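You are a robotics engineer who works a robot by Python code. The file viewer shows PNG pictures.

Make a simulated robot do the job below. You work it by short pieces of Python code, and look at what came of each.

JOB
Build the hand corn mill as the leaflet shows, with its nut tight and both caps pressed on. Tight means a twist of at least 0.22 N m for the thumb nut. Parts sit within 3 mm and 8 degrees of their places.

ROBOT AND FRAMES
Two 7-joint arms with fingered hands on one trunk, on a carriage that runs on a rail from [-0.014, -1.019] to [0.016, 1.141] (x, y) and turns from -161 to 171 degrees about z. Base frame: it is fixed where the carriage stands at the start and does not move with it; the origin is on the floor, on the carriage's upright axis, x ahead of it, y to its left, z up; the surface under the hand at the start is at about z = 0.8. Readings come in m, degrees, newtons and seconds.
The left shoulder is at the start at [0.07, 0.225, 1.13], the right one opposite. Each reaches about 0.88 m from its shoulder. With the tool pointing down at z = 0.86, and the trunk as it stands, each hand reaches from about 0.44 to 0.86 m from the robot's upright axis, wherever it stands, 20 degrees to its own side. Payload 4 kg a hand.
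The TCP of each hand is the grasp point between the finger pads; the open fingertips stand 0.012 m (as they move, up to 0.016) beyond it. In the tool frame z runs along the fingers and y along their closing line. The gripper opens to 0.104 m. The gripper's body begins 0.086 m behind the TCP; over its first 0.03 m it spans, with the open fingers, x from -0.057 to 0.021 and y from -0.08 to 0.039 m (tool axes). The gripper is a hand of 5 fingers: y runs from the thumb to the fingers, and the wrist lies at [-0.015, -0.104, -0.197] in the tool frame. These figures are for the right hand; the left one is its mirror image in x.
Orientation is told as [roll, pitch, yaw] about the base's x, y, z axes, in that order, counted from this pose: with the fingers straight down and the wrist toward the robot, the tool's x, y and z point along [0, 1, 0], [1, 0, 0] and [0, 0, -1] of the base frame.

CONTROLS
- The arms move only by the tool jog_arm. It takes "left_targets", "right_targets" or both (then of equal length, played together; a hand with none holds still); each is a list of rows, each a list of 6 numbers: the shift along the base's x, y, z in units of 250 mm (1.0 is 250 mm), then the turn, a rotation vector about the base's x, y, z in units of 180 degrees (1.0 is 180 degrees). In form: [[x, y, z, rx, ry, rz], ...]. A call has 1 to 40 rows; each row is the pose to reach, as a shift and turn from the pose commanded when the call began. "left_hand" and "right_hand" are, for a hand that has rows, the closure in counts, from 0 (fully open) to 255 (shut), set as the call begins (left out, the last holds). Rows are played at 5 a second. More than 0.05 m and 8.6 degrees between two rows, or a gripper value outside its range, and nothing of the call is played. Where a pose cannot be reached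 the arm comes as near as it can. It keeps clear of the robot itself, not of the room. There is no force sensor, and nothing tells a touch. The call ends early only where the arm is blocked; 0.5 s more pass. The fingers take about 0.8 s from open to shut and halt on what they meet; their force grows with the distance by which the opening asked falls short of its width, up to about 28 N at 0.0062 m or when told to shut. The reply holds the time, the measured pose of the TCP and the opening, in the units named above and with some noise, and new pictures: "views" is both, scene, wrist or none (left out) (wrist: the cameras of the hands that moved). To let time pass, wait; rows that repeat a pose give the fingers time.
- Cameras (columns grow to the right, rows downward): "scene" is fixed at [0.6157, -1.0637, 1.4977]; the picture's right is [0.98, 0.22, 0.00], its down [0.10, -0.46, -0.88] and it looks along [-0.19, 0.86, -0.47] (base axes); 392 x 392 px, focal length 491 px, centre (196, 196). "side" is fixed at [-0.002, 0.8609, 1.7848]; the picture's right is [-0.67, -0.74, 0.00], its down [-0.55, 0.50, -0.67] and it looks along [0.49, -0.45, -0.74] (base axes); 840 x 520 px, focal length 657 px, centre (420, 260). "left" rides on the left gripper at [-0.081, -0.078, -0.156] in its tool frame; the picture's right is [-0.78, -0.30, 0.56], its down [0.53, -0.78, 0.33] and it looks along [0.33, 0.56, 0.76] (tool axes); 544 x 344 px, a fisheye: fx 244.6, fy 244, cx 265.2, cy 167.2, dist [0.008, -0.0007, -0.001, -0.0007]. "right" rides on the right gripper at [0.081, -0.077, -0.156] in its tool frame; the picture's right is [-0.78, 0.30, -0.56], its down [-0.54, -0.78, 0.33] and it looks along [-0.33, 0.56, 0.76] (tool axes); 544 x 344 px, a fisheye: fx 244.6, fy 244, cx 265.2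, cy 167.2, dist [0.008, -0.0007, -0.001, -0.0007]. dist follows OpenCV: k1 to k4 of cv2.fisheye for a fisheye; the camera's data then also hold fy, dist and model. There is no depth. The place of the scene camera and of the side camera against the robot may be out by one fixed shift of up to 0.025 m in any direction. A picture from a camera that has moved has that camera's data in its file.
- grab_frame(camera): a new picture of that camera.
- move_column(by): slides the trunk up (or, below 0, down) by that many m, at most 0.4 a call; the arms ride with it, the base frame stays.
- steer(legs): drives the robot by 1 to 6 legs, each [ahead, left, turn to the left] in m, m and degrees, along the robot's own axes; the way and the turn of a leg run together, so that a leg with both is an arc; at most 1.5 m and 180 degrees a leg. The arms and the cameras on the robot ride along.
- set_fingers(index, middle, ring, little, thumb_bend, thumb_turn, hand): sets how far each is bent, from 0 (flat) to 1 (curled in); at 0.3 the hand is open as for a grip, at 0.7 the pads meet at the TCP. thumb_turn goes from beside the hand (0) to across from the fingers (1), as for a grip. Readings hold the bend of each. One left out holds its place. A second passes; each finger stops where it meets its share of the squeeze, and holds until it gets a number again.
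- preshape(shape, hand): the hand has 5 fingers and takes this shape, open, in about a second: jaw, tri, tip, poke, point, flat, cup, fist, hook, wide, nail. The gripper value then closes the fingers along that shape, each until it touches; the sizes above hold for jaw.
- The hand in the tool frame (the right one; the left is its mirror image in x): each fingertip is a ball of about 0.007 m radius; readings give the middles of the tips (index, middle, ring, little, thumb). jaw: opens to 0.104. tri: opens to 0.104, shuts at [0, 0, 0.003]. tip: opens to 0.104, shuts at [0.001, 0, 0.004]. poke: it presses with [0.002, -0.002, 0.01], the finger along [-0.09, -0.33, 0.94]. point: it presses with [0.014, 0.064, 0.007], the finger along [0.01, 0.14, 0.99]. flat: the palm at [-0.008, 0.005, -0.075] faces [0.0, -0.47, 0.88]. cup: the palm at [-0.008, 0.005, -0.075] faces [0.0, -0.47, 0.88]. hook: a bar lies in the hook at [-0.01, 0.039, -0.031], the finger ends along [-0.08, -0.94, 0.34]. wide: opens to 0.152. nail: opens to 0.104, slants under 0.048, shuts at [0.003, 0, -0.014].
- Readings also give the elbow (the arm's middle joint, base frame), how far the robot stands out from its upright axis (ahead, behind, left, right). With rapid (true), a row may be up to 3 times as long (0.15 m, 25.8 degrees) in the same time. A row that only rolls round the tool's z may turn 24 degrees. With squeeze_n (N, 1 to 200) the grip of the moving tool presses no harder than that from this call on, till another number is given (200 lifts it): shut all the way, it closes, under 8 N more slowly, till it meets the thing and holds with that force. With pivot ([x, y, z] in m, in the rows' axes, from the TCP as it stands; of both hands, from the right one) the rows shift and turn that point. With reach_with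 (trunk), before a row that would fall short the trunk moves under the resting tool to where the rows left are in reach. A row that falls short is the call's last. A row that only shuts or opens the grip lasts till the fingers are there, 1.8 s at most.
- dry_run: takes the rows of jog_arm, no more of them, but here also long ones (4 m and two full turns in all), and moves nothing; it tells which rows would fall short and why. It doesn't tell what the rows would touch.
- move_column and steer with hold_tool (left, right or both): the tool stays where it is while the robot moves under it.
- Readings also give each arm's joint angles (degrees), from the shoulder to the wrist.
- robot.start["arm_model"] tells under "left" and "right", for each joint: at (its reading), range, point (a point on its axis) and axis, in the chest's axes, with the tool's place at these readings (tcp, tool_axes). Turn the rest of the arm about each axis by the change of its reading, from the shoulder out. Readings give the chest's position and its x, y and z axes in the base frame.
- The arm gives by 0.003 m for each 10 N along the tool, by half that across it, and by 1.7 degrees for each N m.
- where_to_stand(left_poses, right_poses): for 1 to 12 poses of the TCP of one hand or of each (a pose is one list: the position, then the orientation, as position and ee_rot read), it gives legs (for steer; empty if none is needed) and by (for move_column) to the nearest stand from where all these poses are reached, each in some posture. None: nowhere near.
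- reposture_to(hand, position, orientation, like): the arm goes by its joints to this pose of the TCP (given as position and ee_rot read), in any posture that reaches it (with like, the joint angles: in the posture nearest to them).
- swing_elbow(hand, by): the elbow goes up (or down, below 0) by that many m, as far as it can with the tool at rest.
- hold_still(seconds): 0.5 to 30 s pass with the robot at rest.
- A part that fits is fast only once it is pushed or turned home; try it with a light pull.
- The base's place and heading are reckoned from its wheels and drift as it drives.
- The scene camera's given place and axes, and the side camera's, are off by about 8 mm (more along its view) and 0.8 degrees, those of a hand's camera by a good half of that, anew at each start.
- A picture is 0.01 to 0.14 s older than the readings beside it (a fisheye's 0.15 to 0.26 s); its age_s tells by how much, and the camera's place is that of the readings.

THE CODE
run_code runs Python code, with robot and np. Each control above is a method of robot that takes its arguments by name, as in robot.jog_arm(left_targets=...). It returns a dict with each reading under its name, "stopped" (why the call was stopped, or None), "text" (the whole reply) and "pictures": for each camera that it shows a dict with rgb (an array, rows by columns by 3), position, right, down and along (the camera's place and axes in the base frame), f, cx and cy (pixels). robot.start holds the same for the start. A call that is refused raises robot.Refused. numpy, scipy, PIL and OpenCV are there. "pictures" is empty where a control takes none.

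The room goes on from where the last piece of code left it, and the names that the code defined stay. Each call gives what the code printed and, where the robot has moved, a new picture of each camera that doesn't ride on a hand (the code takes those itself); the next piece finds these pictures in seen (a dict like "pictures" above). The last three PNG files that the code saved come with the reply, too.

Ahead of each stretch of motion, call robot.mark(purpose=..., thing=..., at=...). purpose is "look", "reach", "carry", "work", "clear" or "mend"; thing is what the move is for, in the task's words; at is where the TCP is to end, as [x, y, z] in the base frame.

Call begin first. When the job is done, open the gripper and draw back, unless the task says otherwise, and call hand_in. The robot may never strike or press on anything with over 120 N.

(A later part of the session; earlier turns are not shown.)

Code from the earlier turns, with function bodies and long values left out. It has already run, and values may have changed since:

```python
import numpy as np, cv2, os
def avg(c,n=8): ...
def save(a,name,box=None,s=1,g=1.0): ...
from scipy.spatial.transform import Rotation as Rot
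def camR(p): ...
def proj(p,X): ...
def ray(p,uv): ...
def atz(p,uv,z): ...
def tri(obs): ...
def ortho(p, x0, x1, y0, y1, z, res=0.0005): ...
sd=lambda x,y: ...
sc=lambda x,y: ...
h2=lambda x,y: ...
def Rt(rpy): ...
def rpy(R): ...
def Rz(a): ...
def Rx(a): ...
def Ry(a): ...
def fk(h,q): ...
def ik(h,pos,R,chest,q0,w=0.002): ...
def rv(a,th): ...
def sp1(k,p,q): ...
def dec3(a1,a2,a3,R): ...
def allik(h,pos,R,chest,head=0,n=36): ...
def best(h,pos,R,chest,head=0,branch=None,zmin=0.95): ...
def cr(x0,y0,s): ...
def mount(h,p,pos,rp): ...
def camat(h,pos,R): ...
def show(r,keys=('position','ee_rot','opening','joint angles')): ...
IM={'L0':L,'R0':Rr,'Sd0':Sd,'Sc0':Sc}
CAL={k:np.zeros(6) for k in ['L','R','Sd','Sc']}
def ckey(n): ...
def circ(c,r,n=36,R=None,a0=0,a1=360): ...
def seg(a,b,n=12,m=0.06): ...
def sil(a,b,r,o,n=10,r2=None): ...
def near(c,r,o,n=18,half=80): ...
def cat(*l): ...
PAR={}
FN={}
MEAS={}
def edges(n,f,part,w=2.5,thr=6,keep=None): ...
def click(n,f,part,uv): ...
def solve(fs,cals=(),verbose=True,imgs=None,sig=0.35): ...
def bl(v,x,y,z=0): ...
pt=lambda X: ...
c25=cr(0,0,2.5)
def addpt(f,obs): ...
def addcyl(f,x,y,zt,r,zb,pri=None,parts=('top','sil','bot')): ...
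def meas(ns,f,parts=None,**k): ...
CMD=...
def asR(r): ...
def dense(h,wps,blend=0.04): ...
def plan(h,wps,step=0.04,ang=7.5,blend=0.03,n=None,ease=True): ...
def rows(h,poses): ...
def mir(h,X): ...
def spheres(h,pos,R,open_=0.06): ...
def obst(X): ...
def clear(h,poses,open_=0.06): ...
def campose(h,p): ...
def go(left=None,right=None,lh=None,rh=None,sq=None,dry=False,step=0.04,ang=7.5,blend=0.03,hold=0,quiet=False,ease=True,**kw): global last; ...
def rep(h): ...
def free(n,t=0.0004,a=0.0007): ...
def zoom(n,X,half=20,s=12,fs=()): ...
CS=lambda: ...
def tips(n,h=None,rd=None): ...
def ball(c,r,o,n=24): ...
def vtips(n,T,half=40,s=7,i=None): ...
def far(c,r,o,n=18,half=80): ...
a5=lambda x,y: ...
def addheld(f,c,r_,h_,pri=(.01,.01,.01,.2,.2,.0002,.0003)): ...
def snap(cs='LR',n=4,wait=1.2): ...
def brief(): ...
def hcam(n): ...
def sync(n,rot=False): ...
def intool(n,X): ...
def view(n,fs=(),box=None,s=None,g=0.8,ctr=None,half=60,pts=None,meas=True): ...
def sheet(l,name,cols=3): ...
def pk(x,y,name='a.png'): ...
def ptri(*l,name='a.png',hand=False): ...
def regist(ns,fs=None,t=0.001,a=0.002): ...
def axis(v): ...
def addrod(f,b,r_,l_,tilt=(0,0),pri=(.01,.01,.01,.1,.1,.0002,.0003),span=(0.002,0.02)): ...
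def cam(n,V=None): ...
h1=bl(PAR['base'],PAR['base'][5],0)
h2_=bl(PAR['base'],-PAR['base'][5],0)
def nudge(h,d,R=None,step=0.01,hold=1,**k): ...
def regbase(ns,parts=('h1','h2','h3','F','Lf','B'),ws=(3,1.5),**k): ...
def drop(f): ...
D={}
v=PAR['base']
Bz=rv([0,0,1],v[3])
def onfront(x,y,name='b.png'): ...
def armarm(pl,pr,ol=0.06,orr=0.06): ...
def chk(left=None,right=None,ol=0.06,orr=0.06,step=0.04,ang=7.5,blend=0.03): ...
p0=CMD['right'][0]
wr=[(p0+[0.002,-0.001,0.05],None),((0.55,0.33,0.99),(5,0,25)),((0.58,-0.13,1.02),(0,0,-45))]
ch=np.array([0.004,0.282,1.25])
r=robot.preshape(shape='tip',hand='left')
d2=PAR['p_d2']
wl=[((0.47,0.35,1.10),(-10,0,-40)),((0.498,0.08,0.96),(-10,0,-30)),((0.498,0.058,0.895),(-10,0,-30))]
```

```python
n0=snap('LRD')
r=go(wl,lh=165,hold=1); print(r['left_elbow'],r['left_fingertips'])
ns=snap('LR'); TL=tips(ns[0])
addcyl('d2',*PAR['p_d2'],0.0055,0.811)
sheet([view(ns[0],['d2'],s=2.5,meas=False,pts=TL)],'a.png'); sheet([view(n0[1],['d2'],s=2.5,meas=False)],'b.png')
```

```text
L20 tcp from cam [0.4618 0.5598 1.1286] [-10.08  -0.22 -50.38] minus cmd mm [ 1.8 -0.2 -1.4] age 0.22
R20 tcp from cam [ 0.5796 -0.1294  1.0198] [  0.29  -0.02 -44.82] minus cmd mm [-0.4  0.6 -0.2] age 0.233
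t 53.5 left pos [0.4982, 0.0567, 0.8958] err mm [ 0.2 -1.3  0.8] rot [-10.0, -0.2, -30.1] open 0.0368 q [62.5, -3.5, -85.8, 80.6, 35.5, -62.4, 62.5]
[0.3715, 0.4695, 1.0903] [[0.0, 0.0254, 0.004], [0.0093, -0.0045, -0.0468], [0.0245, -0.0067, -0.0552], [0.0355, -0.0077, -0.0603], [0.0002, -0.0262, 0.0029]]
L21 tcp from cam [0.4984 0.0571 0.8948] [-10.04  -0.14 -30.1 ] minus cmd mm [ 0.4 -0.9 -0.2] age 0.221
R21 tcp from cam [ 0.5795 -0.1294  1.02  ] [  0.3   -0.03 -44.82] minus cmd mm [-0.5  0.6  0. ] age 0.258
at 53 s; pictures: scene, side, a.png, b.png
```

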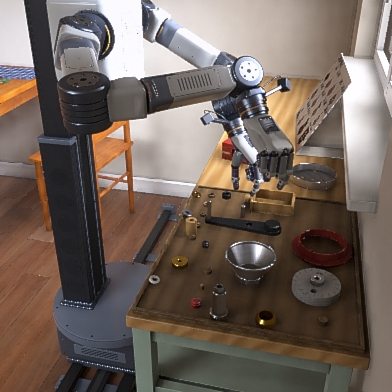

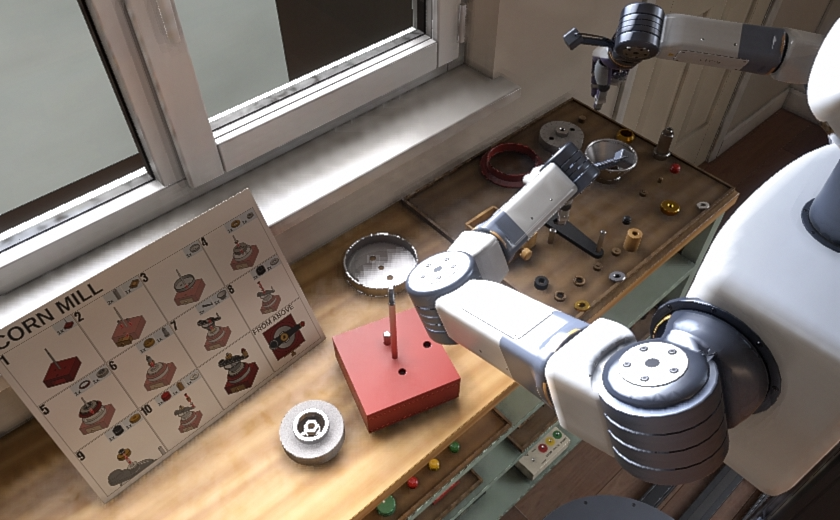

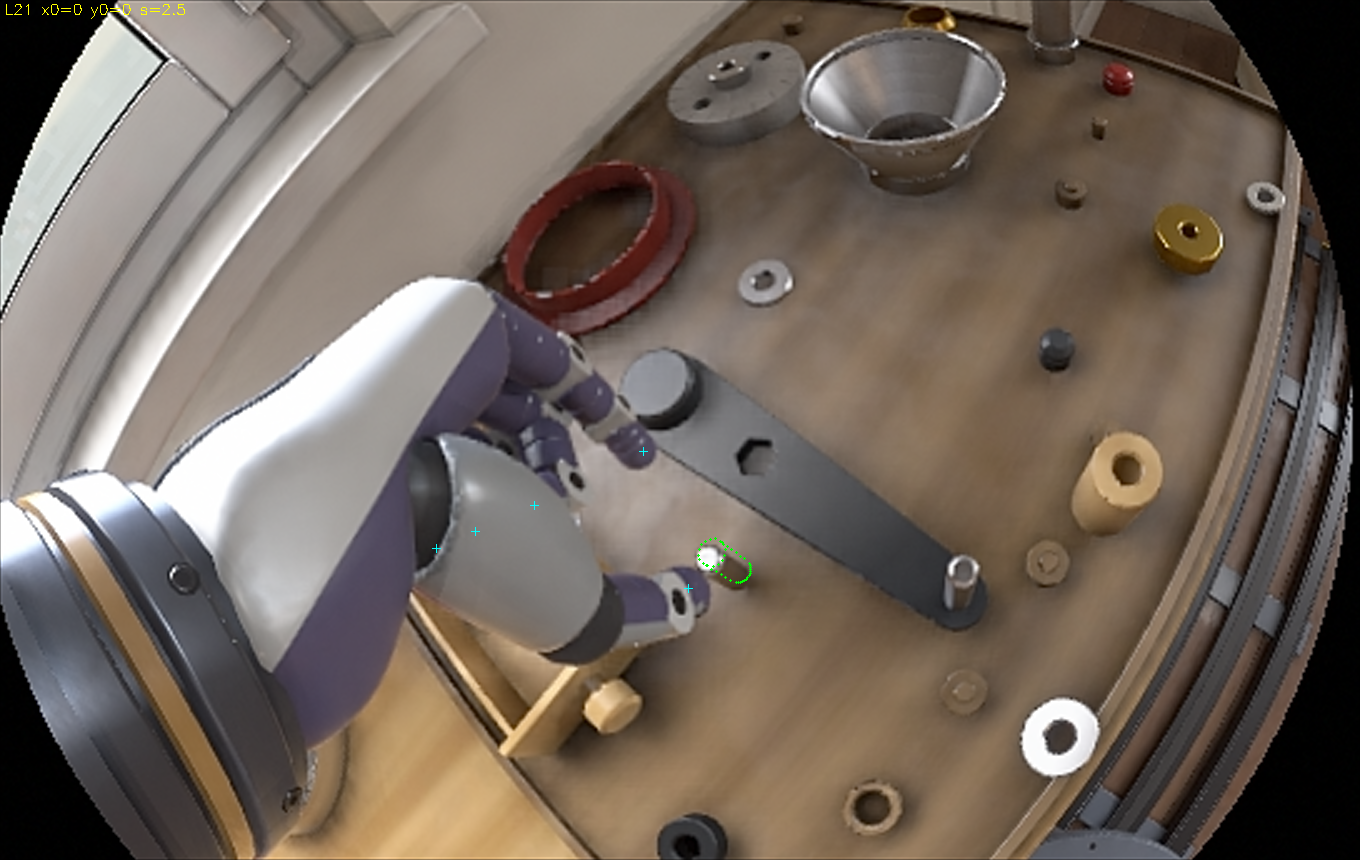

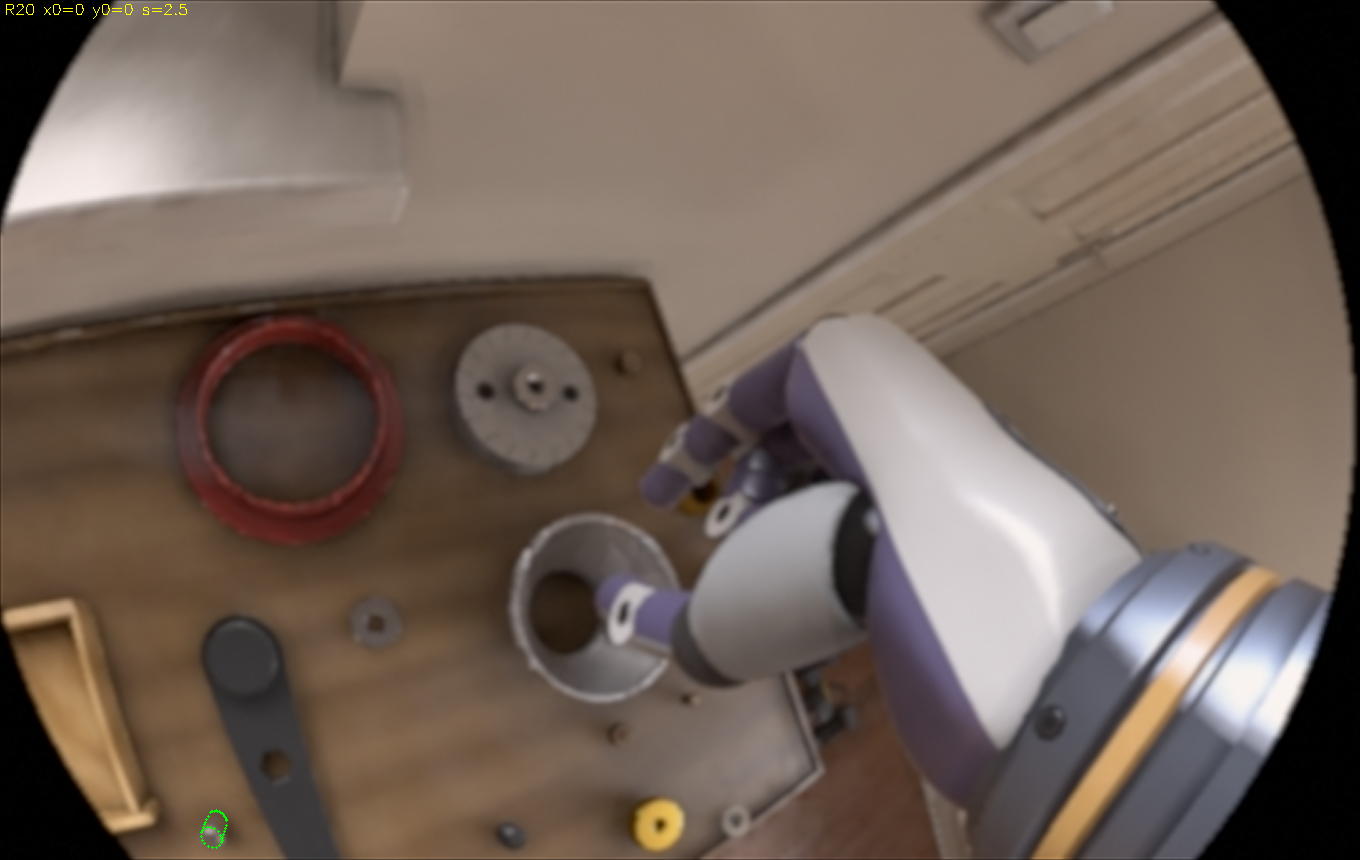

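```python
d=atz(hcam('L21'),c25(709,558),0.845); p,R=campose('left',IM['L21']); print(d)
dl=d+[0,0,-0.0075]-(p+R@np.array([0,0,0.004])); print(dl)
r=nudge('left',dl,step=0.02,lh=175); print(r['left_fingertips'])
ns=snap('L'); TL=tips(ns[0])
sheet([view(ns[0],['d2'],box=(220,160,320,260),s=9,meas=False,pts=TL)],'a.png')
```

```text
[0.4975 0.0603 0.845 ]
[-0.0006  0.0039 -0.0534]
t 54.4 left pos [0.5006, 0.0597, 0.8416] err mm [ 3.2 -2.2 -0. ] rot [-10.0, -0.2, -30.1] open 0.033 q [58.3, -3.9, -88.7, 75.3, 31.9, -56.2, 62.5]
[[-0.0004, 0.0226, 0.0036], [0.0093, -0.0045, -0.0468], [0.0251, -0.0075, -0.0551], [0.0361, -0.0077, -0.0621], [0.0, -0.0238, 0.0024]]
L22 tcp from cam [0.5002 0.0607 0.8421] [ -9.97  -0.06 -30.02] minus cmd mm [ 2.7 -1.1  0.5] age 0.236
at 54 s; pictures: scene, side, a.png
```

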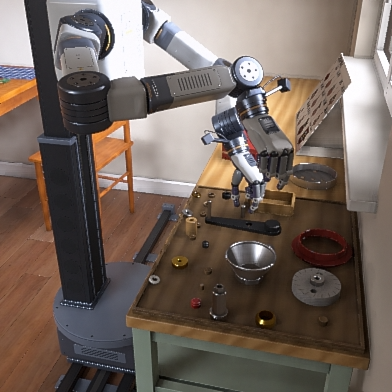

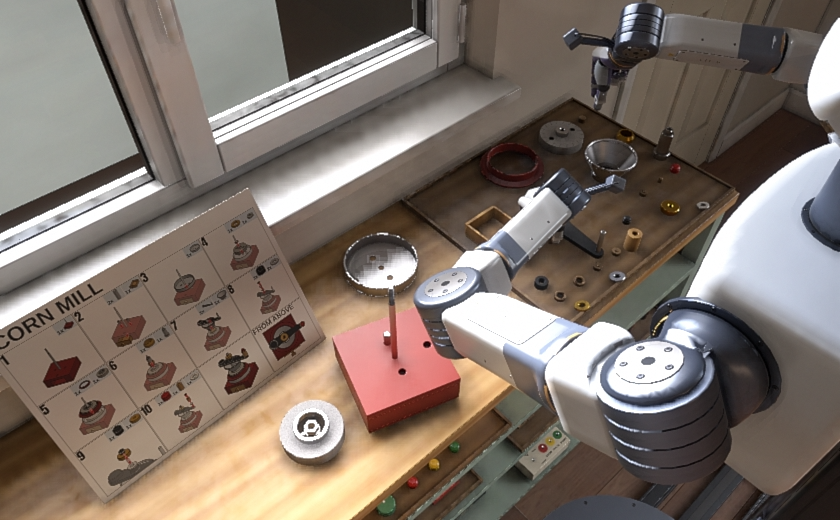

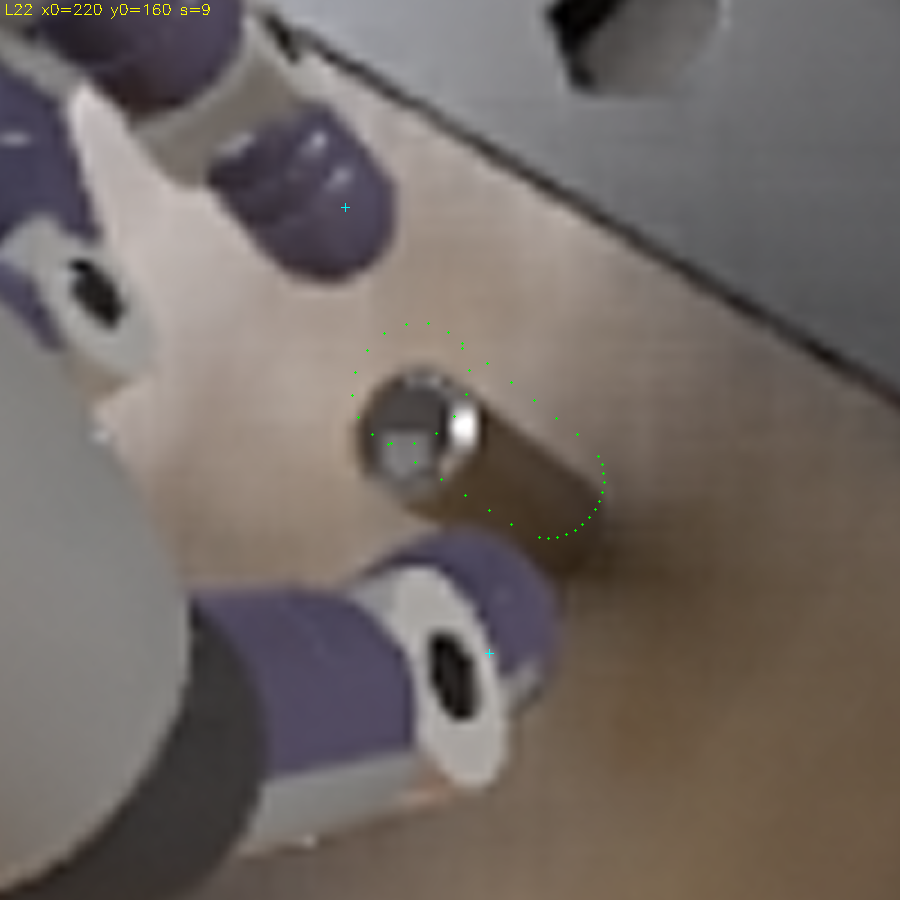

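```python
n,uv=pk(416,428); d=atz(hcam(n),uv,0.845); p,R=campose('left',IM[n]); print(d,intool(n,d))
dl=d+[0,0,-0.0075]-(p+R@np.array([0,-0.0005,0.004])); print(dl)
r=nudge('left',dl)
r=go([(CMD['left'][0],None)],lh=255,sq=8); print(r['left_fingertips'])
ns=snap('L'); v1=view(ns[0],box=(230,170,310,250),s=8,pts=tips(ns[0]))
robot.mark(purpose='carry',thing='second dowel',at=[0.444,0.498,0.90])
r=nudge('left',[0,0,0.07],step=0.025)
ns=snap('LRD'); TL=tips(ns[0])
sheet([v1,view(ns[0],box=(230,170,310,250),s=8,pts=TL),view(ns[1],ctr=TL[0],half=32,s=10,pts=TL),view(ns[2],ctr=TL[0],half=32,s=10,pts=TL)],'a.png',2)
```

```text
[0.4951 0.0607 0.845 ] [-0.003  -0.0044 -0.0024]
[-0.0043  0.0004 -0.0006]
t 54.9 left pos [0.4945, 0.0614, 0.8402] err mm [ 1.4 -0.8 -0.8] rot [-10.0, -0.3, -30.1] open 0.0335 q [57.9, -3.5, -88.9, 76.4, 31.1, -56.7, 63.2]
t 57.0 left pos [0.4944, 0.0613, 0.8401] err mm [ 1.3 -0.9 -0.9] rot [-10.0, -0.3, -30.1] open 0.0096 q [57.9, -3.5, -88.8, 76.3, 31.2, -56.7, 63.1]
[[-0.0013, 0.009, 0.0041], [0.0092, -0.0049, -0.0527], [0.0249, -0.0063, -0.0607], [0.037, -0.0068, -0.0672], [0.0006, -0.0116, 0.0019]]
L23 tcp from cam [0.4949 0.0616 0.8402] [-10.03  -0.1  -29.99] minus cmd mm [ 1.8 -0.6 -0.8] age 0.231
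t 58.2 left pos [0.4942, 0.0619, 0.9106] err mm [ 1.1 -0.3 -0.4] rot [-10.0, -0.3, -30.1] open 0.0084 q [63.7, -2.4, -85.0, 83.8, 36.2, -64.7, 63.2]
L24 tcp from cam [0.494  0.0629 0.9102] [-10.07  -0.18 -29.97] minus cmd mm [ 0.9  0.6 -0.7] age 0.229
R24 tcp from cam [ 0.5798 -0.1292  1.0196] [  0.28  -0.02 -44.83] minus cmd mm [-0.2  0.8 -0.4] age 0.232
at 58 s; pictures: scene, side, a.png
```

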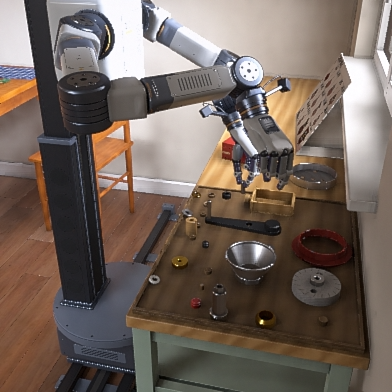

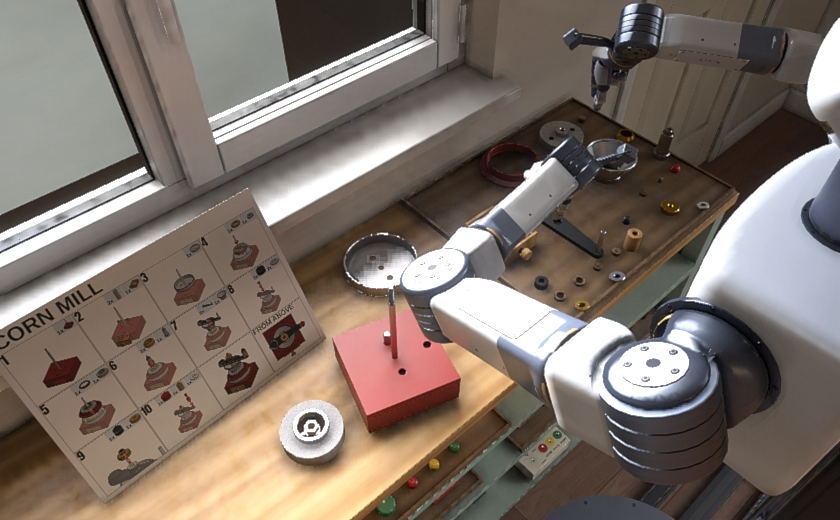

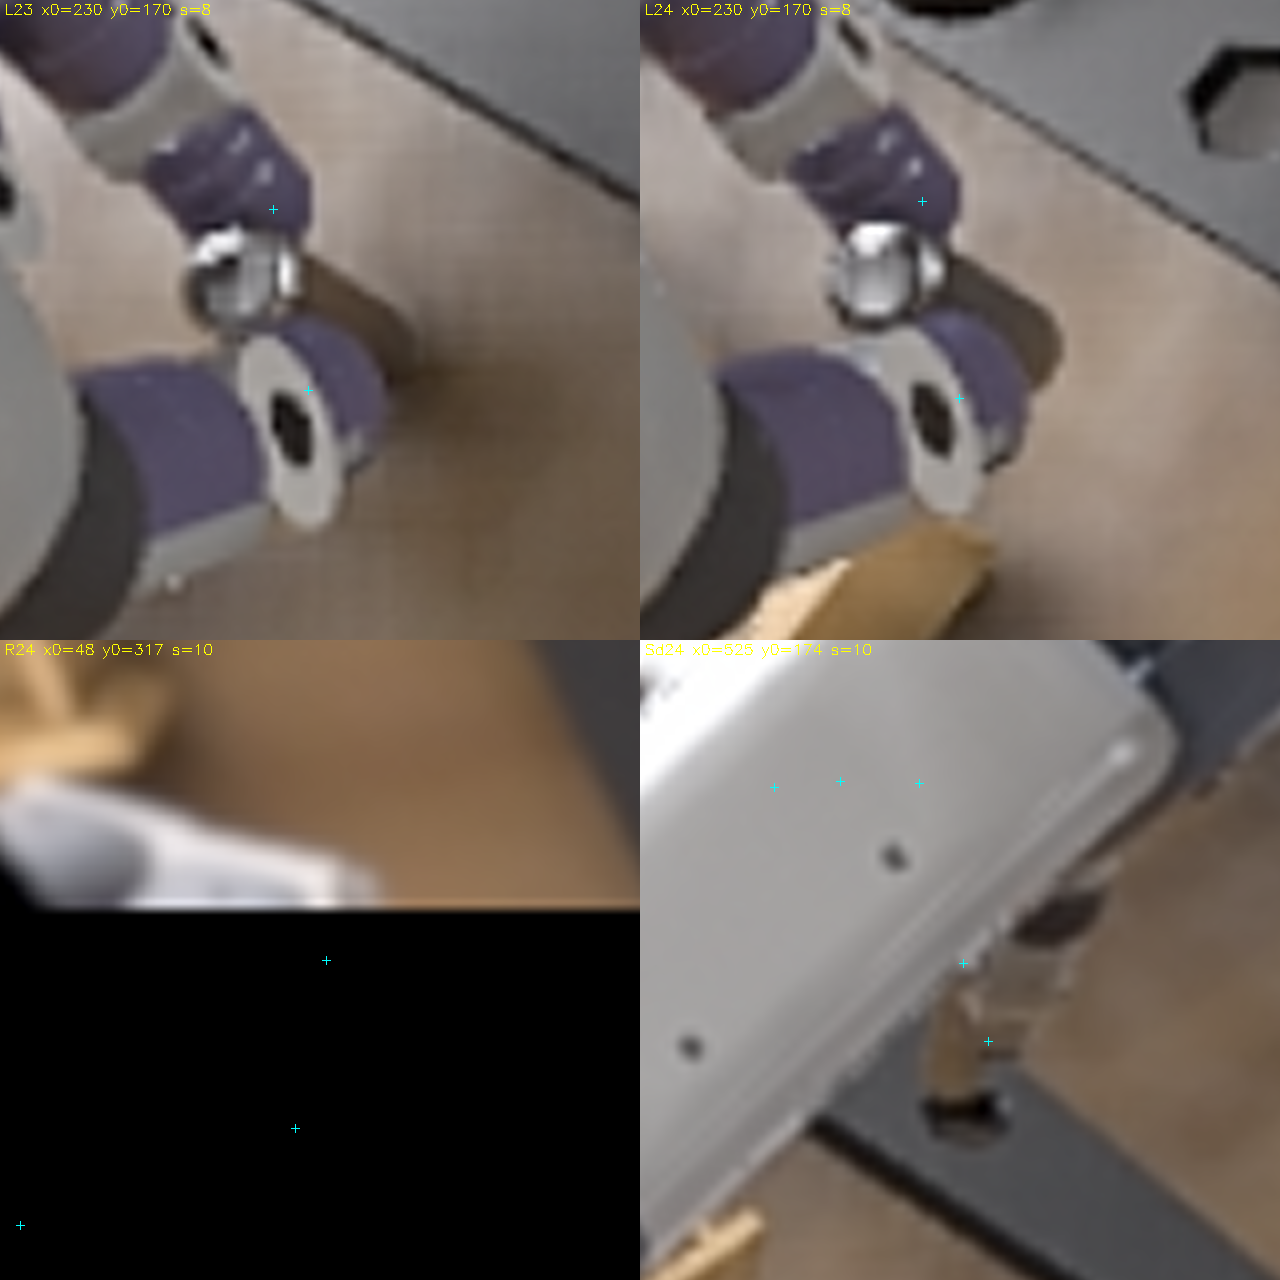

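```python
n,uv=pk(1015,348); B=atz(hcam(n),uv,0.9102-0.0292); bt=intool(n,B); n,uv=pk(880,276); T=atz(hcam(n),uv,0.9102+0.0048); print(B,T,bt)
Rg=Rt((-10,0,45)); tgt=h2_+[0,0,0.006]-Rg@bt; print(tgt)
wl=[((0.44,0.28,0.95),(-10,0,5)),((0.405,0.46,0.94),(-10,0,38)),(tgt+[-0.012,0.002,0.012],Rg),(tgt,Rg)]
chk(wl,None,ol=0.012)
r=go(wl,hold=1); print(r['left_elbow'])
ns=snap('LDC')
sheet([view(ns[0],['base'],box=(160,60,420,300),s=4,meas=False),view(ns[1],['base'],ctr=h2_+[0,0,0.012],half=40,s=10,meas=False)],'a.png')
```

```text
[0.495  0.0621 0.881 ] [0.4939 0.0639 0.915 ] [0.0049 0.0011 0.0288]
[0.4438 0.4973 0.8995]
left 14 rows {'rod': (0.008, 13, 14), 'base': (0.024, 13, 18)}
arm-arm (np.float64(0.128), 0)
every row is in reach
left 
t 61.4 left pos [0.4458, 0.4989, 0.9] err mm [2.  1.6 0.5] rot [-9.8, -0.3, 44.8] open 0.0083 q [46.6, 52.2, -75.4, 131.5, 19.9, -101.8, 119.0]
[0.2381, 0.7643, 1.0944]
L25 tcp from cam [0.4457 0.4986 0.8998] [-9.99 -0.28 44.79] minus cmd mm [2.  1.3 0.3] age 0.222
at 61 s; pictures: scene, side, a.png
```

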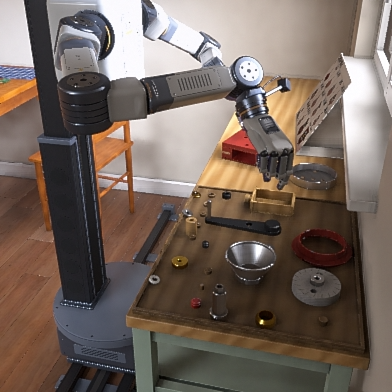

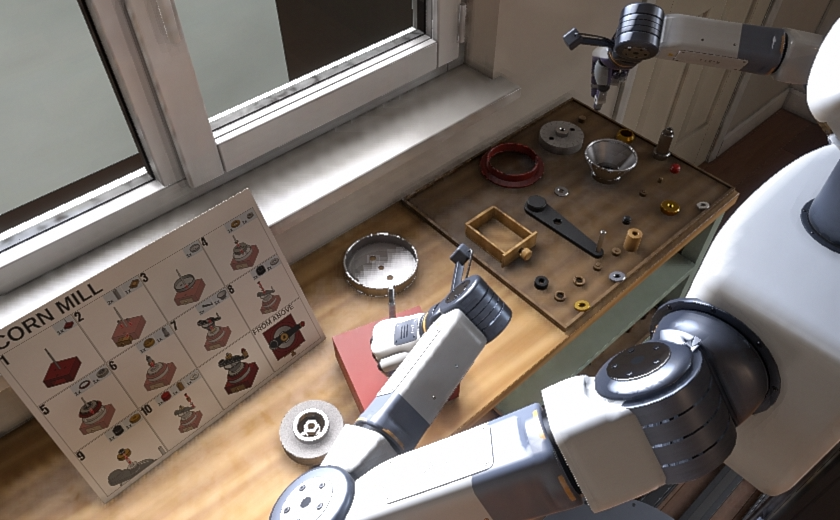

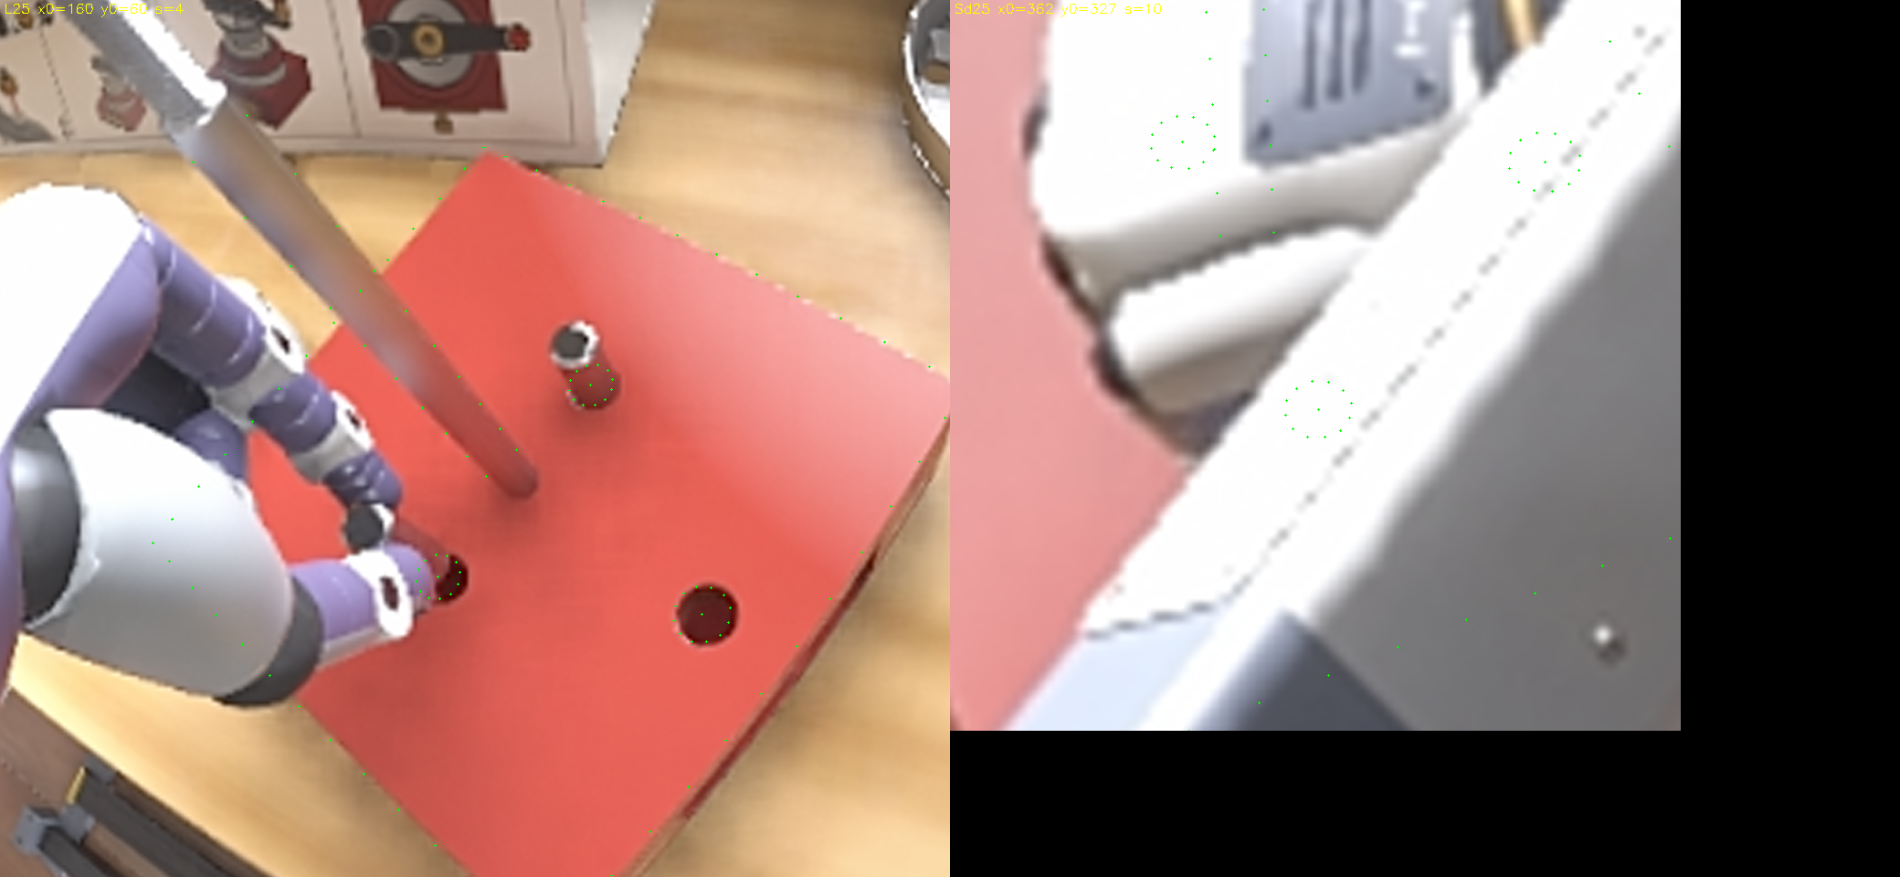

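```python
def incam(n,X,c=None):
    p=(c or cam)(n); return (np.array(X)-p['position'])@camR(p)
def fromcam(n,Xc):
    p=cam(n); return p['position']+camR(p)@Xc
Bc=incam('L24',B,hcam); Tc=incam('L24',T,hcam)
kp=lambda uv,P:not(uv[0]<262 and 135<uv[1]<240)
regbase(['L25'],('h3','F','Lf','B','Rt','rod'),(3,1.5),keep=kp)
Bw,Tw=fromcam('L25',Bc),fromcam('L25',Tc); print(Bw-h2_,Tw-h2_)
drop('dH'); addrod('dH',Bw,0.0055,0.034,Rot.align_vectors([Tw-Bw],[[0,0,1]])[0].as_rotvec()[:2],span=(0.002,0.032))
addcyl('d1',h1[0],h1[1],h1[2]+0.022,0.0055,h1[2])
sheet([view('L25',['dH','d1'],box=(235,130,325,220),s=10,meas=False,pts=np.vstack([circ(h2_,0.0059,24)[0]]))],'a.png')
```

```text
reg L25 [ 0.5  0.9  1.6  0.9  3.  -2.1]
reg L25 [ 0.4  1.   1.6  0.5  2.8 -2.2]
[0.0021 0.0025 0.0078] [0.0002 0.0018 0.0418]
at 61 s; pictures: a.png
```

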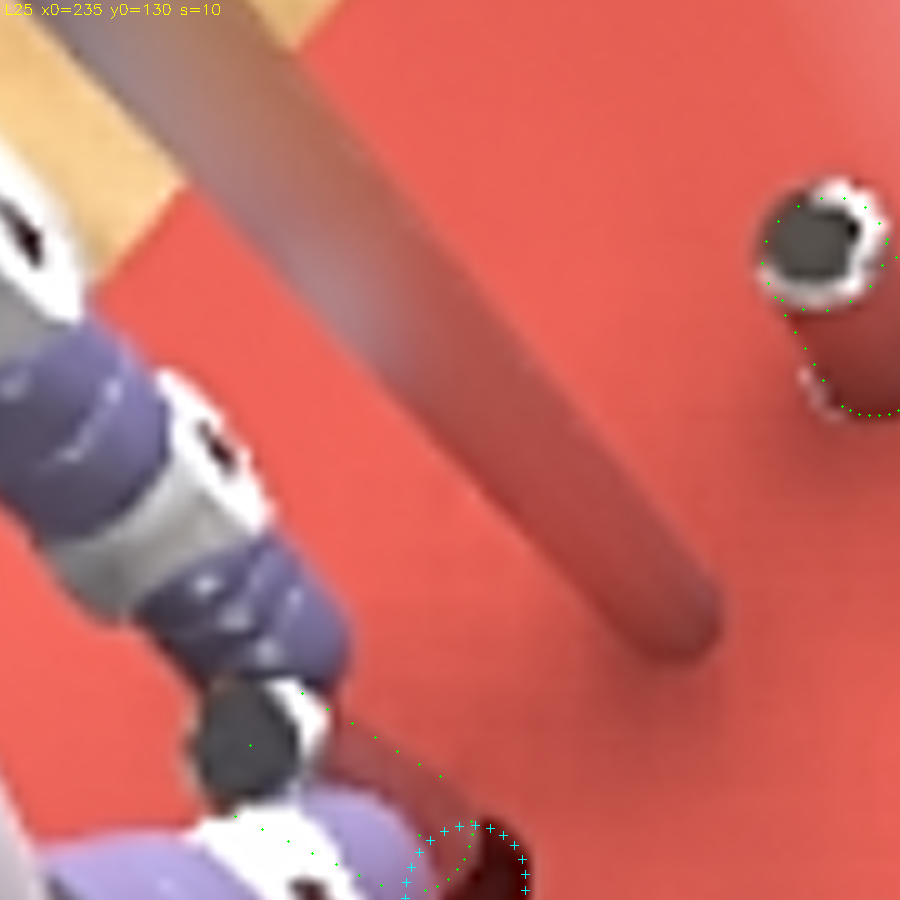

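```python
nudge('left',[-0.0021,-0.0025,-0.0055],step=0.004)
ns=snap('L'); n=ns[0]; CAL[n]=CAL['L25'].copy(); regbase(ns,('h3','F','Lf','B','Rt','rod'),(3,1.5),keep=kp)
Bw,Tw=fromcam(n,Bc),fromcam(n,Tc); print(Bw-h2_,Tw-h2_)
addrod('dH',Bw,0.0055,0.034,Rot.align_vectors([Tw-Bw],[[0,0,1]])[0].as_rotvec()[:2],span=(0.002,0.032))
sheet([view(n,['dH'],box=(245,180,305,240),s=14,meas=False,pts=circ(h2_,0.0059,24)[0]),view(n,box=(245,180,305,240),s=14)],'a.png')
```

```text
t 62.1 left pos [0.4428, 0.4947, 0.8949] err mm [ 1.1 -0.1  0.9] rot [-9.8, -0.3, 44.7] open 0.0083 q [46.1, 51.3, -75.9, 131.2, 18.9, -102.1, 119.4]
L26 tcp from cam [0.4433 0.4938 0.8945] [-9.9  -0.35 44.66] minus cmd mm [ 1.6 -1.   0.5] age 0.221
reg L26 [ 2.4  2.2  0.7  0.9 -0.3 -2. ]
reg L26 [ 2.7  2.2  0.8  1.2  0.8 -1.8]
[ 0.0023 -0.001   0.0019] [ 0.0004 -0.0017  0.0359]
at 62 s; pictures: scene, side, a.png
```

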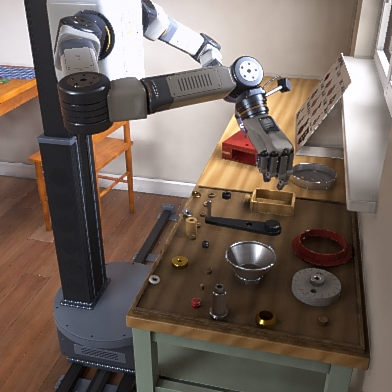

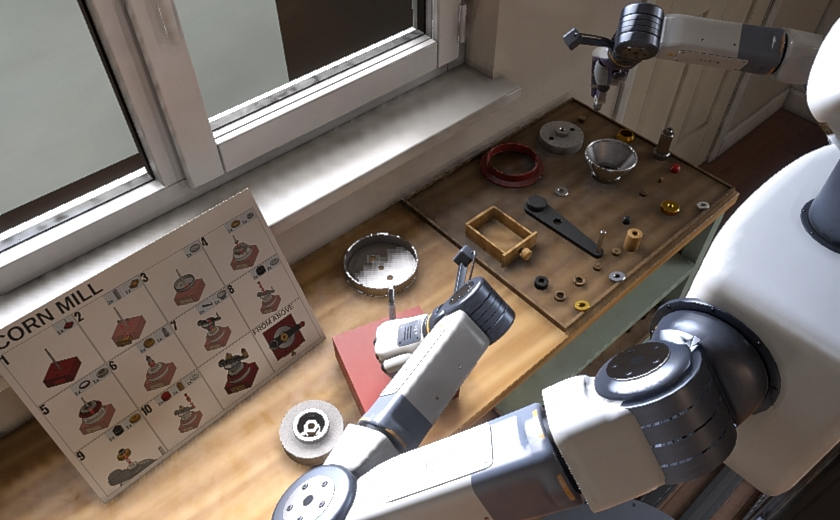

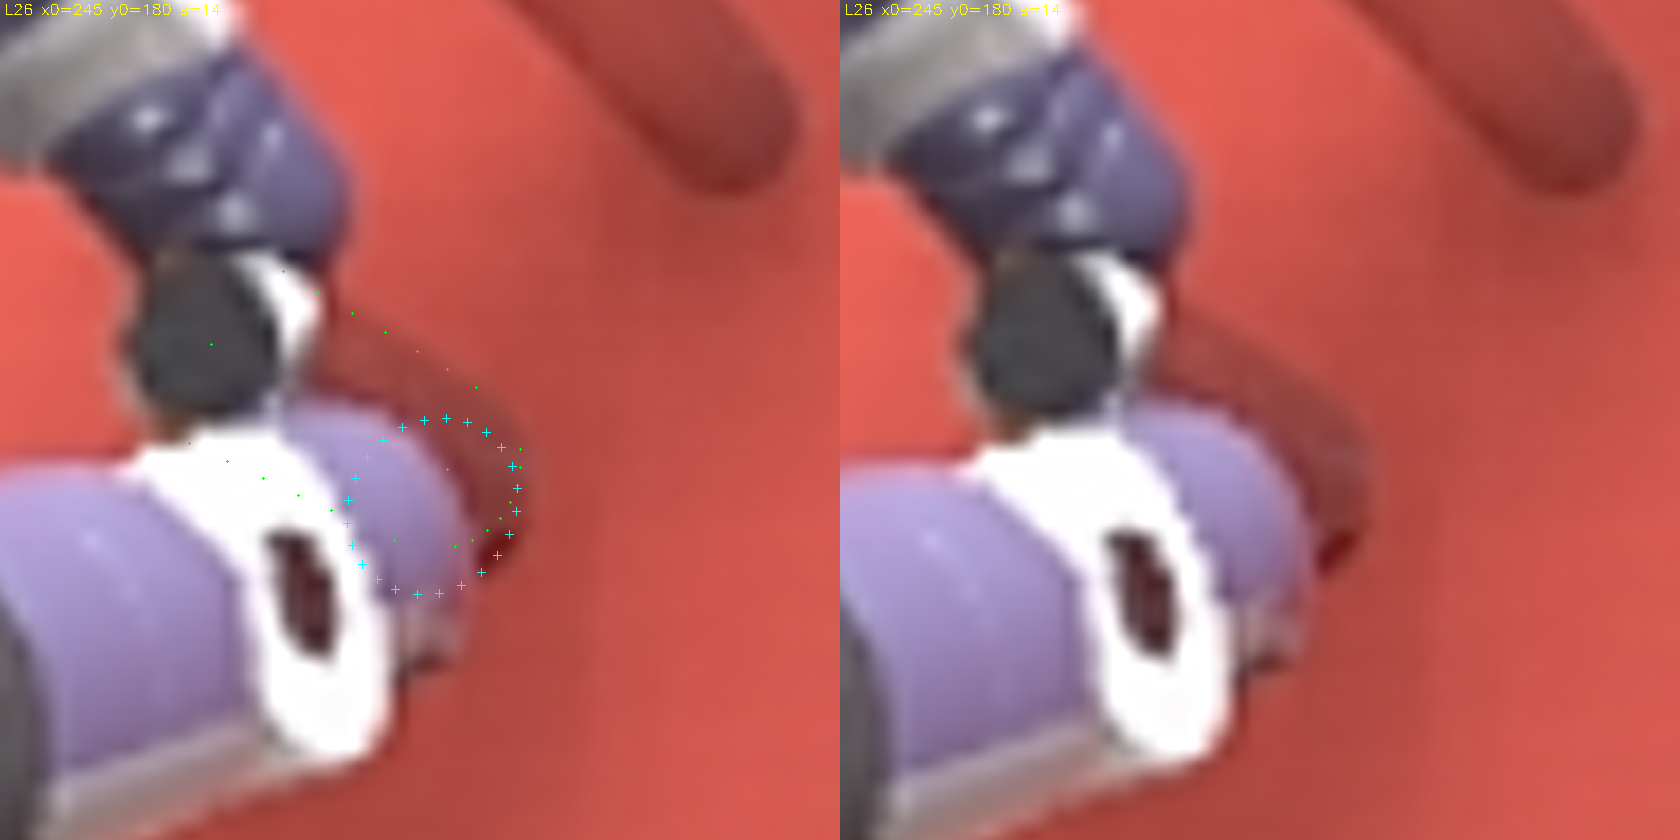

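```python
Bc=Bc+np.array([0.0004,-0.0003,0])
def look_d(prev):
    ns=snap('L'); n=ns[0]; CAL[n]=CAL[prev].copy(); regbase(ns,('h3','F','Lf','B','Rt','rod'),(3,1.5),keep=kp)
    Bw,Tw=fromcam(n,Bc),fromcam(n,Tc); print(Bw-h2_,Tw-h2_)
    addrod('dH',Bw,0.0055,0.034,Rot.align_vectors([Tw-Bw],[[0,0,1]])[0].as_rotvec()[:2],span=(0.002,0.032))
    sheet([view(n,['dH'],box=(245,180,305,240),s=14,meas=False,pts=circ(h2_,0.0059,24)[0]),view(n,box=(245,180,305,240),s=14)],'a.png'); return n
nudge('left',[-0.0026,0.0010,0],step=0.004)
n=look_d('L26')
```

```text
t 62.7 left pos [0.4404, 0.4959, 0.8948] err mm [1.3 0.1 0.8] rot [-9.9, -0.4, 44.7] open 0.0092 q [45.7, 51.6, -76.1, 131.6, 18.5, -102.1, 119.7]
L27 tcp from cam [0.4411 0.4963 0.8937] [-9.92 -0.38 44.74] minus cmd mm [ 2.   0.5 -0.3] age 0.22
reg L27 [ 3.9  0.8 -1.1 -0.6  1.  -3.5]
reg L27 [ 3.5 -0.1 -1.1 -0.8  1.1 -3.7]
[ 0.0015 -0.0014 -0.0011] [-0.0009 -0.0018  0.033 ]
at 63 s; pictures: scene, side, a.png
```

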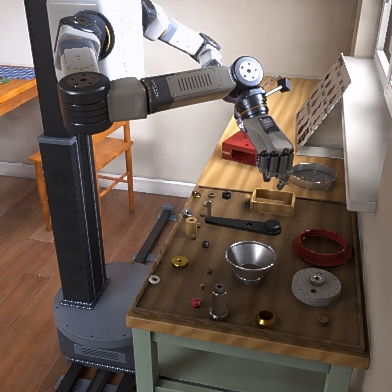

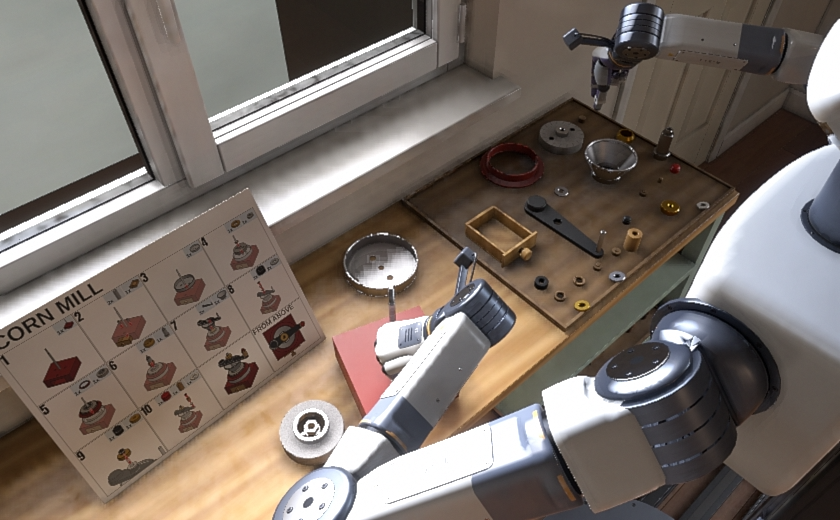

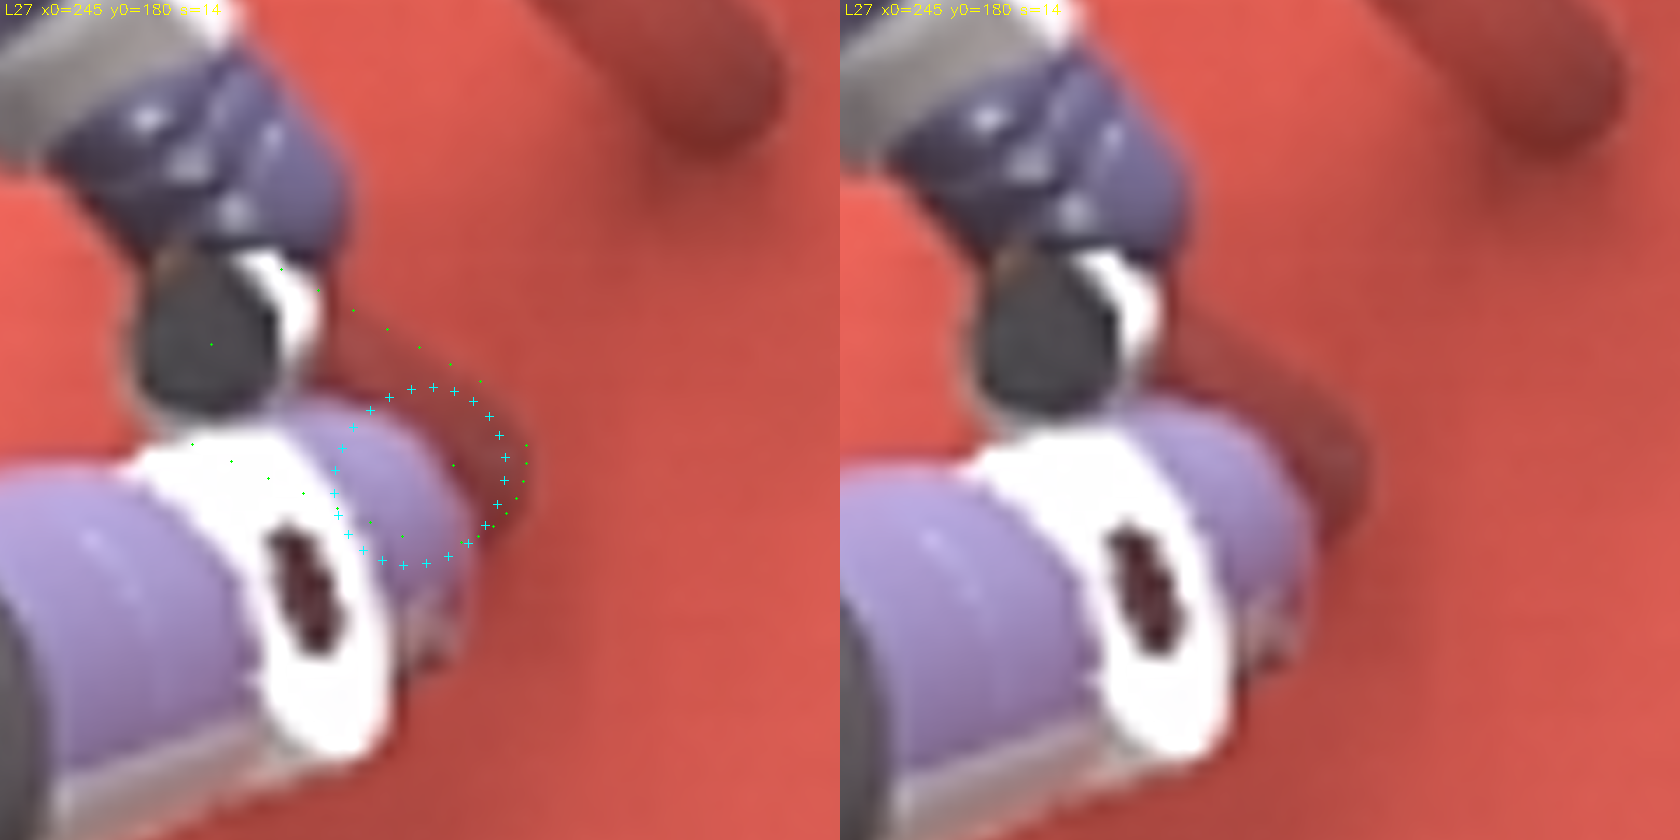

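```python
ns=snap('D')
sheet([view('L27',['base'],box=(170,0,440,344),s=3.5),view(ns[0],['base'],box=(320,280,470,440),s=6,meas=False)],'a.png')
for n in ['L25','L26','L27']:
    for k in MEAS:
        if k[0]==n and k[1]=='base':
            i,m,nn=MEAS[k]; P_,_=FN['base'][k[2]](PAR['base'],cam(n)['position']); print(k,np.round(((proj(cam(n),P_[i])-m)*nn).sum(1),1))
```

```text
('L25', 'base', 'h3') [ 0.9  0.8  0.9  0.6 -0.   0.1  0.3  0.3  0.3  0.5  0.8  1. ]
('L25', 'base', 'F') [ 0.2 -0.2 -0.1  1.4  1.4  0.1  1.5  1.2 -0.2 -0.2 -0.3]
('L25', 'base', 'Lf') [ 0.4  0.5  0.3  0.1  0.1 -0.  -0.1]
('L25', 'base', 'B') [-0.   0.  -0.2 -0.2]
('L25', 'base', 'Rt') [-0.7 -0.3 -0.   0.3 -0.2 -0.8  0.2 -0.6 -0.6  0.4  0.3  0.4]
('L25', 'base', 'rod') [-0.1  0.2  0.2  0.1 -0.   0.   0.2  0.2  0.1  1.4 -0.1 -0.2 -0.4 -0.2 -0.3 -0.5 -0.5 -0.6]
('L26', 'base', 'h3') [1.  0.9 0.6 0.7 0.7 0.2 0.2 0.5 0.6 0.7 0.9 0.9]
('L26', 'base', 'F') [ 0.1  0.2  0.1 -0.   0.1 -0.1 -0.   0. ]
('L26', 'base', 'Lf') [ 0.3  0.4  0.1 -0.1 -0.1  0.1 -0.6]
('L26', 'base', 'B') [-0.1  0.  -0.2 -0.2]
('L26', 'base', 'Rt') [ 0.1 -0.3 -0.4 -0.1 -0.8 -0.3 -0.1 -0.2  0.5  0.6  0.   0.1]
('L26', 'base', 'rod') [ 0.2  0.2  0.4  0.3  0.3  0.2  0.5  0.5 -0.6 -0.3 -0.1 -0.1 -0.3 -0.4 -0.2 -0.3]
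('L27', 'base', 'h3') [ 0.9  0.3  0.2  0.  -0.   0.1  0.1  0.5  0.7]
('L27', 'base', 'F') [-0.4  1.7  1.6  1.6  1.6  1.6  1.5 -0.5  2.1]
('L27', 'base', 'Lf') [ 0.5  0.5  0.1 -0.1 -0.1  0.1]
('L27', 'base', 'B') [-0.3 -0.2 -0.2 -0.1]
('L27', 'base', 'Rt') [-1.   0.2 -0.2  0.4 -0.   0.  -0.9 -0.2  0.4 -0.  -0.1]
('L27', 'base', 'rod') [-0.1  0.1 -0.1 -0.1  0.1  0.1  0.3  0.   0.8  0.  -0.1 -0.2 -0.2 -0.3 -0.4 -0.7 -0.8]
at 63 s; pictures: a.png
```

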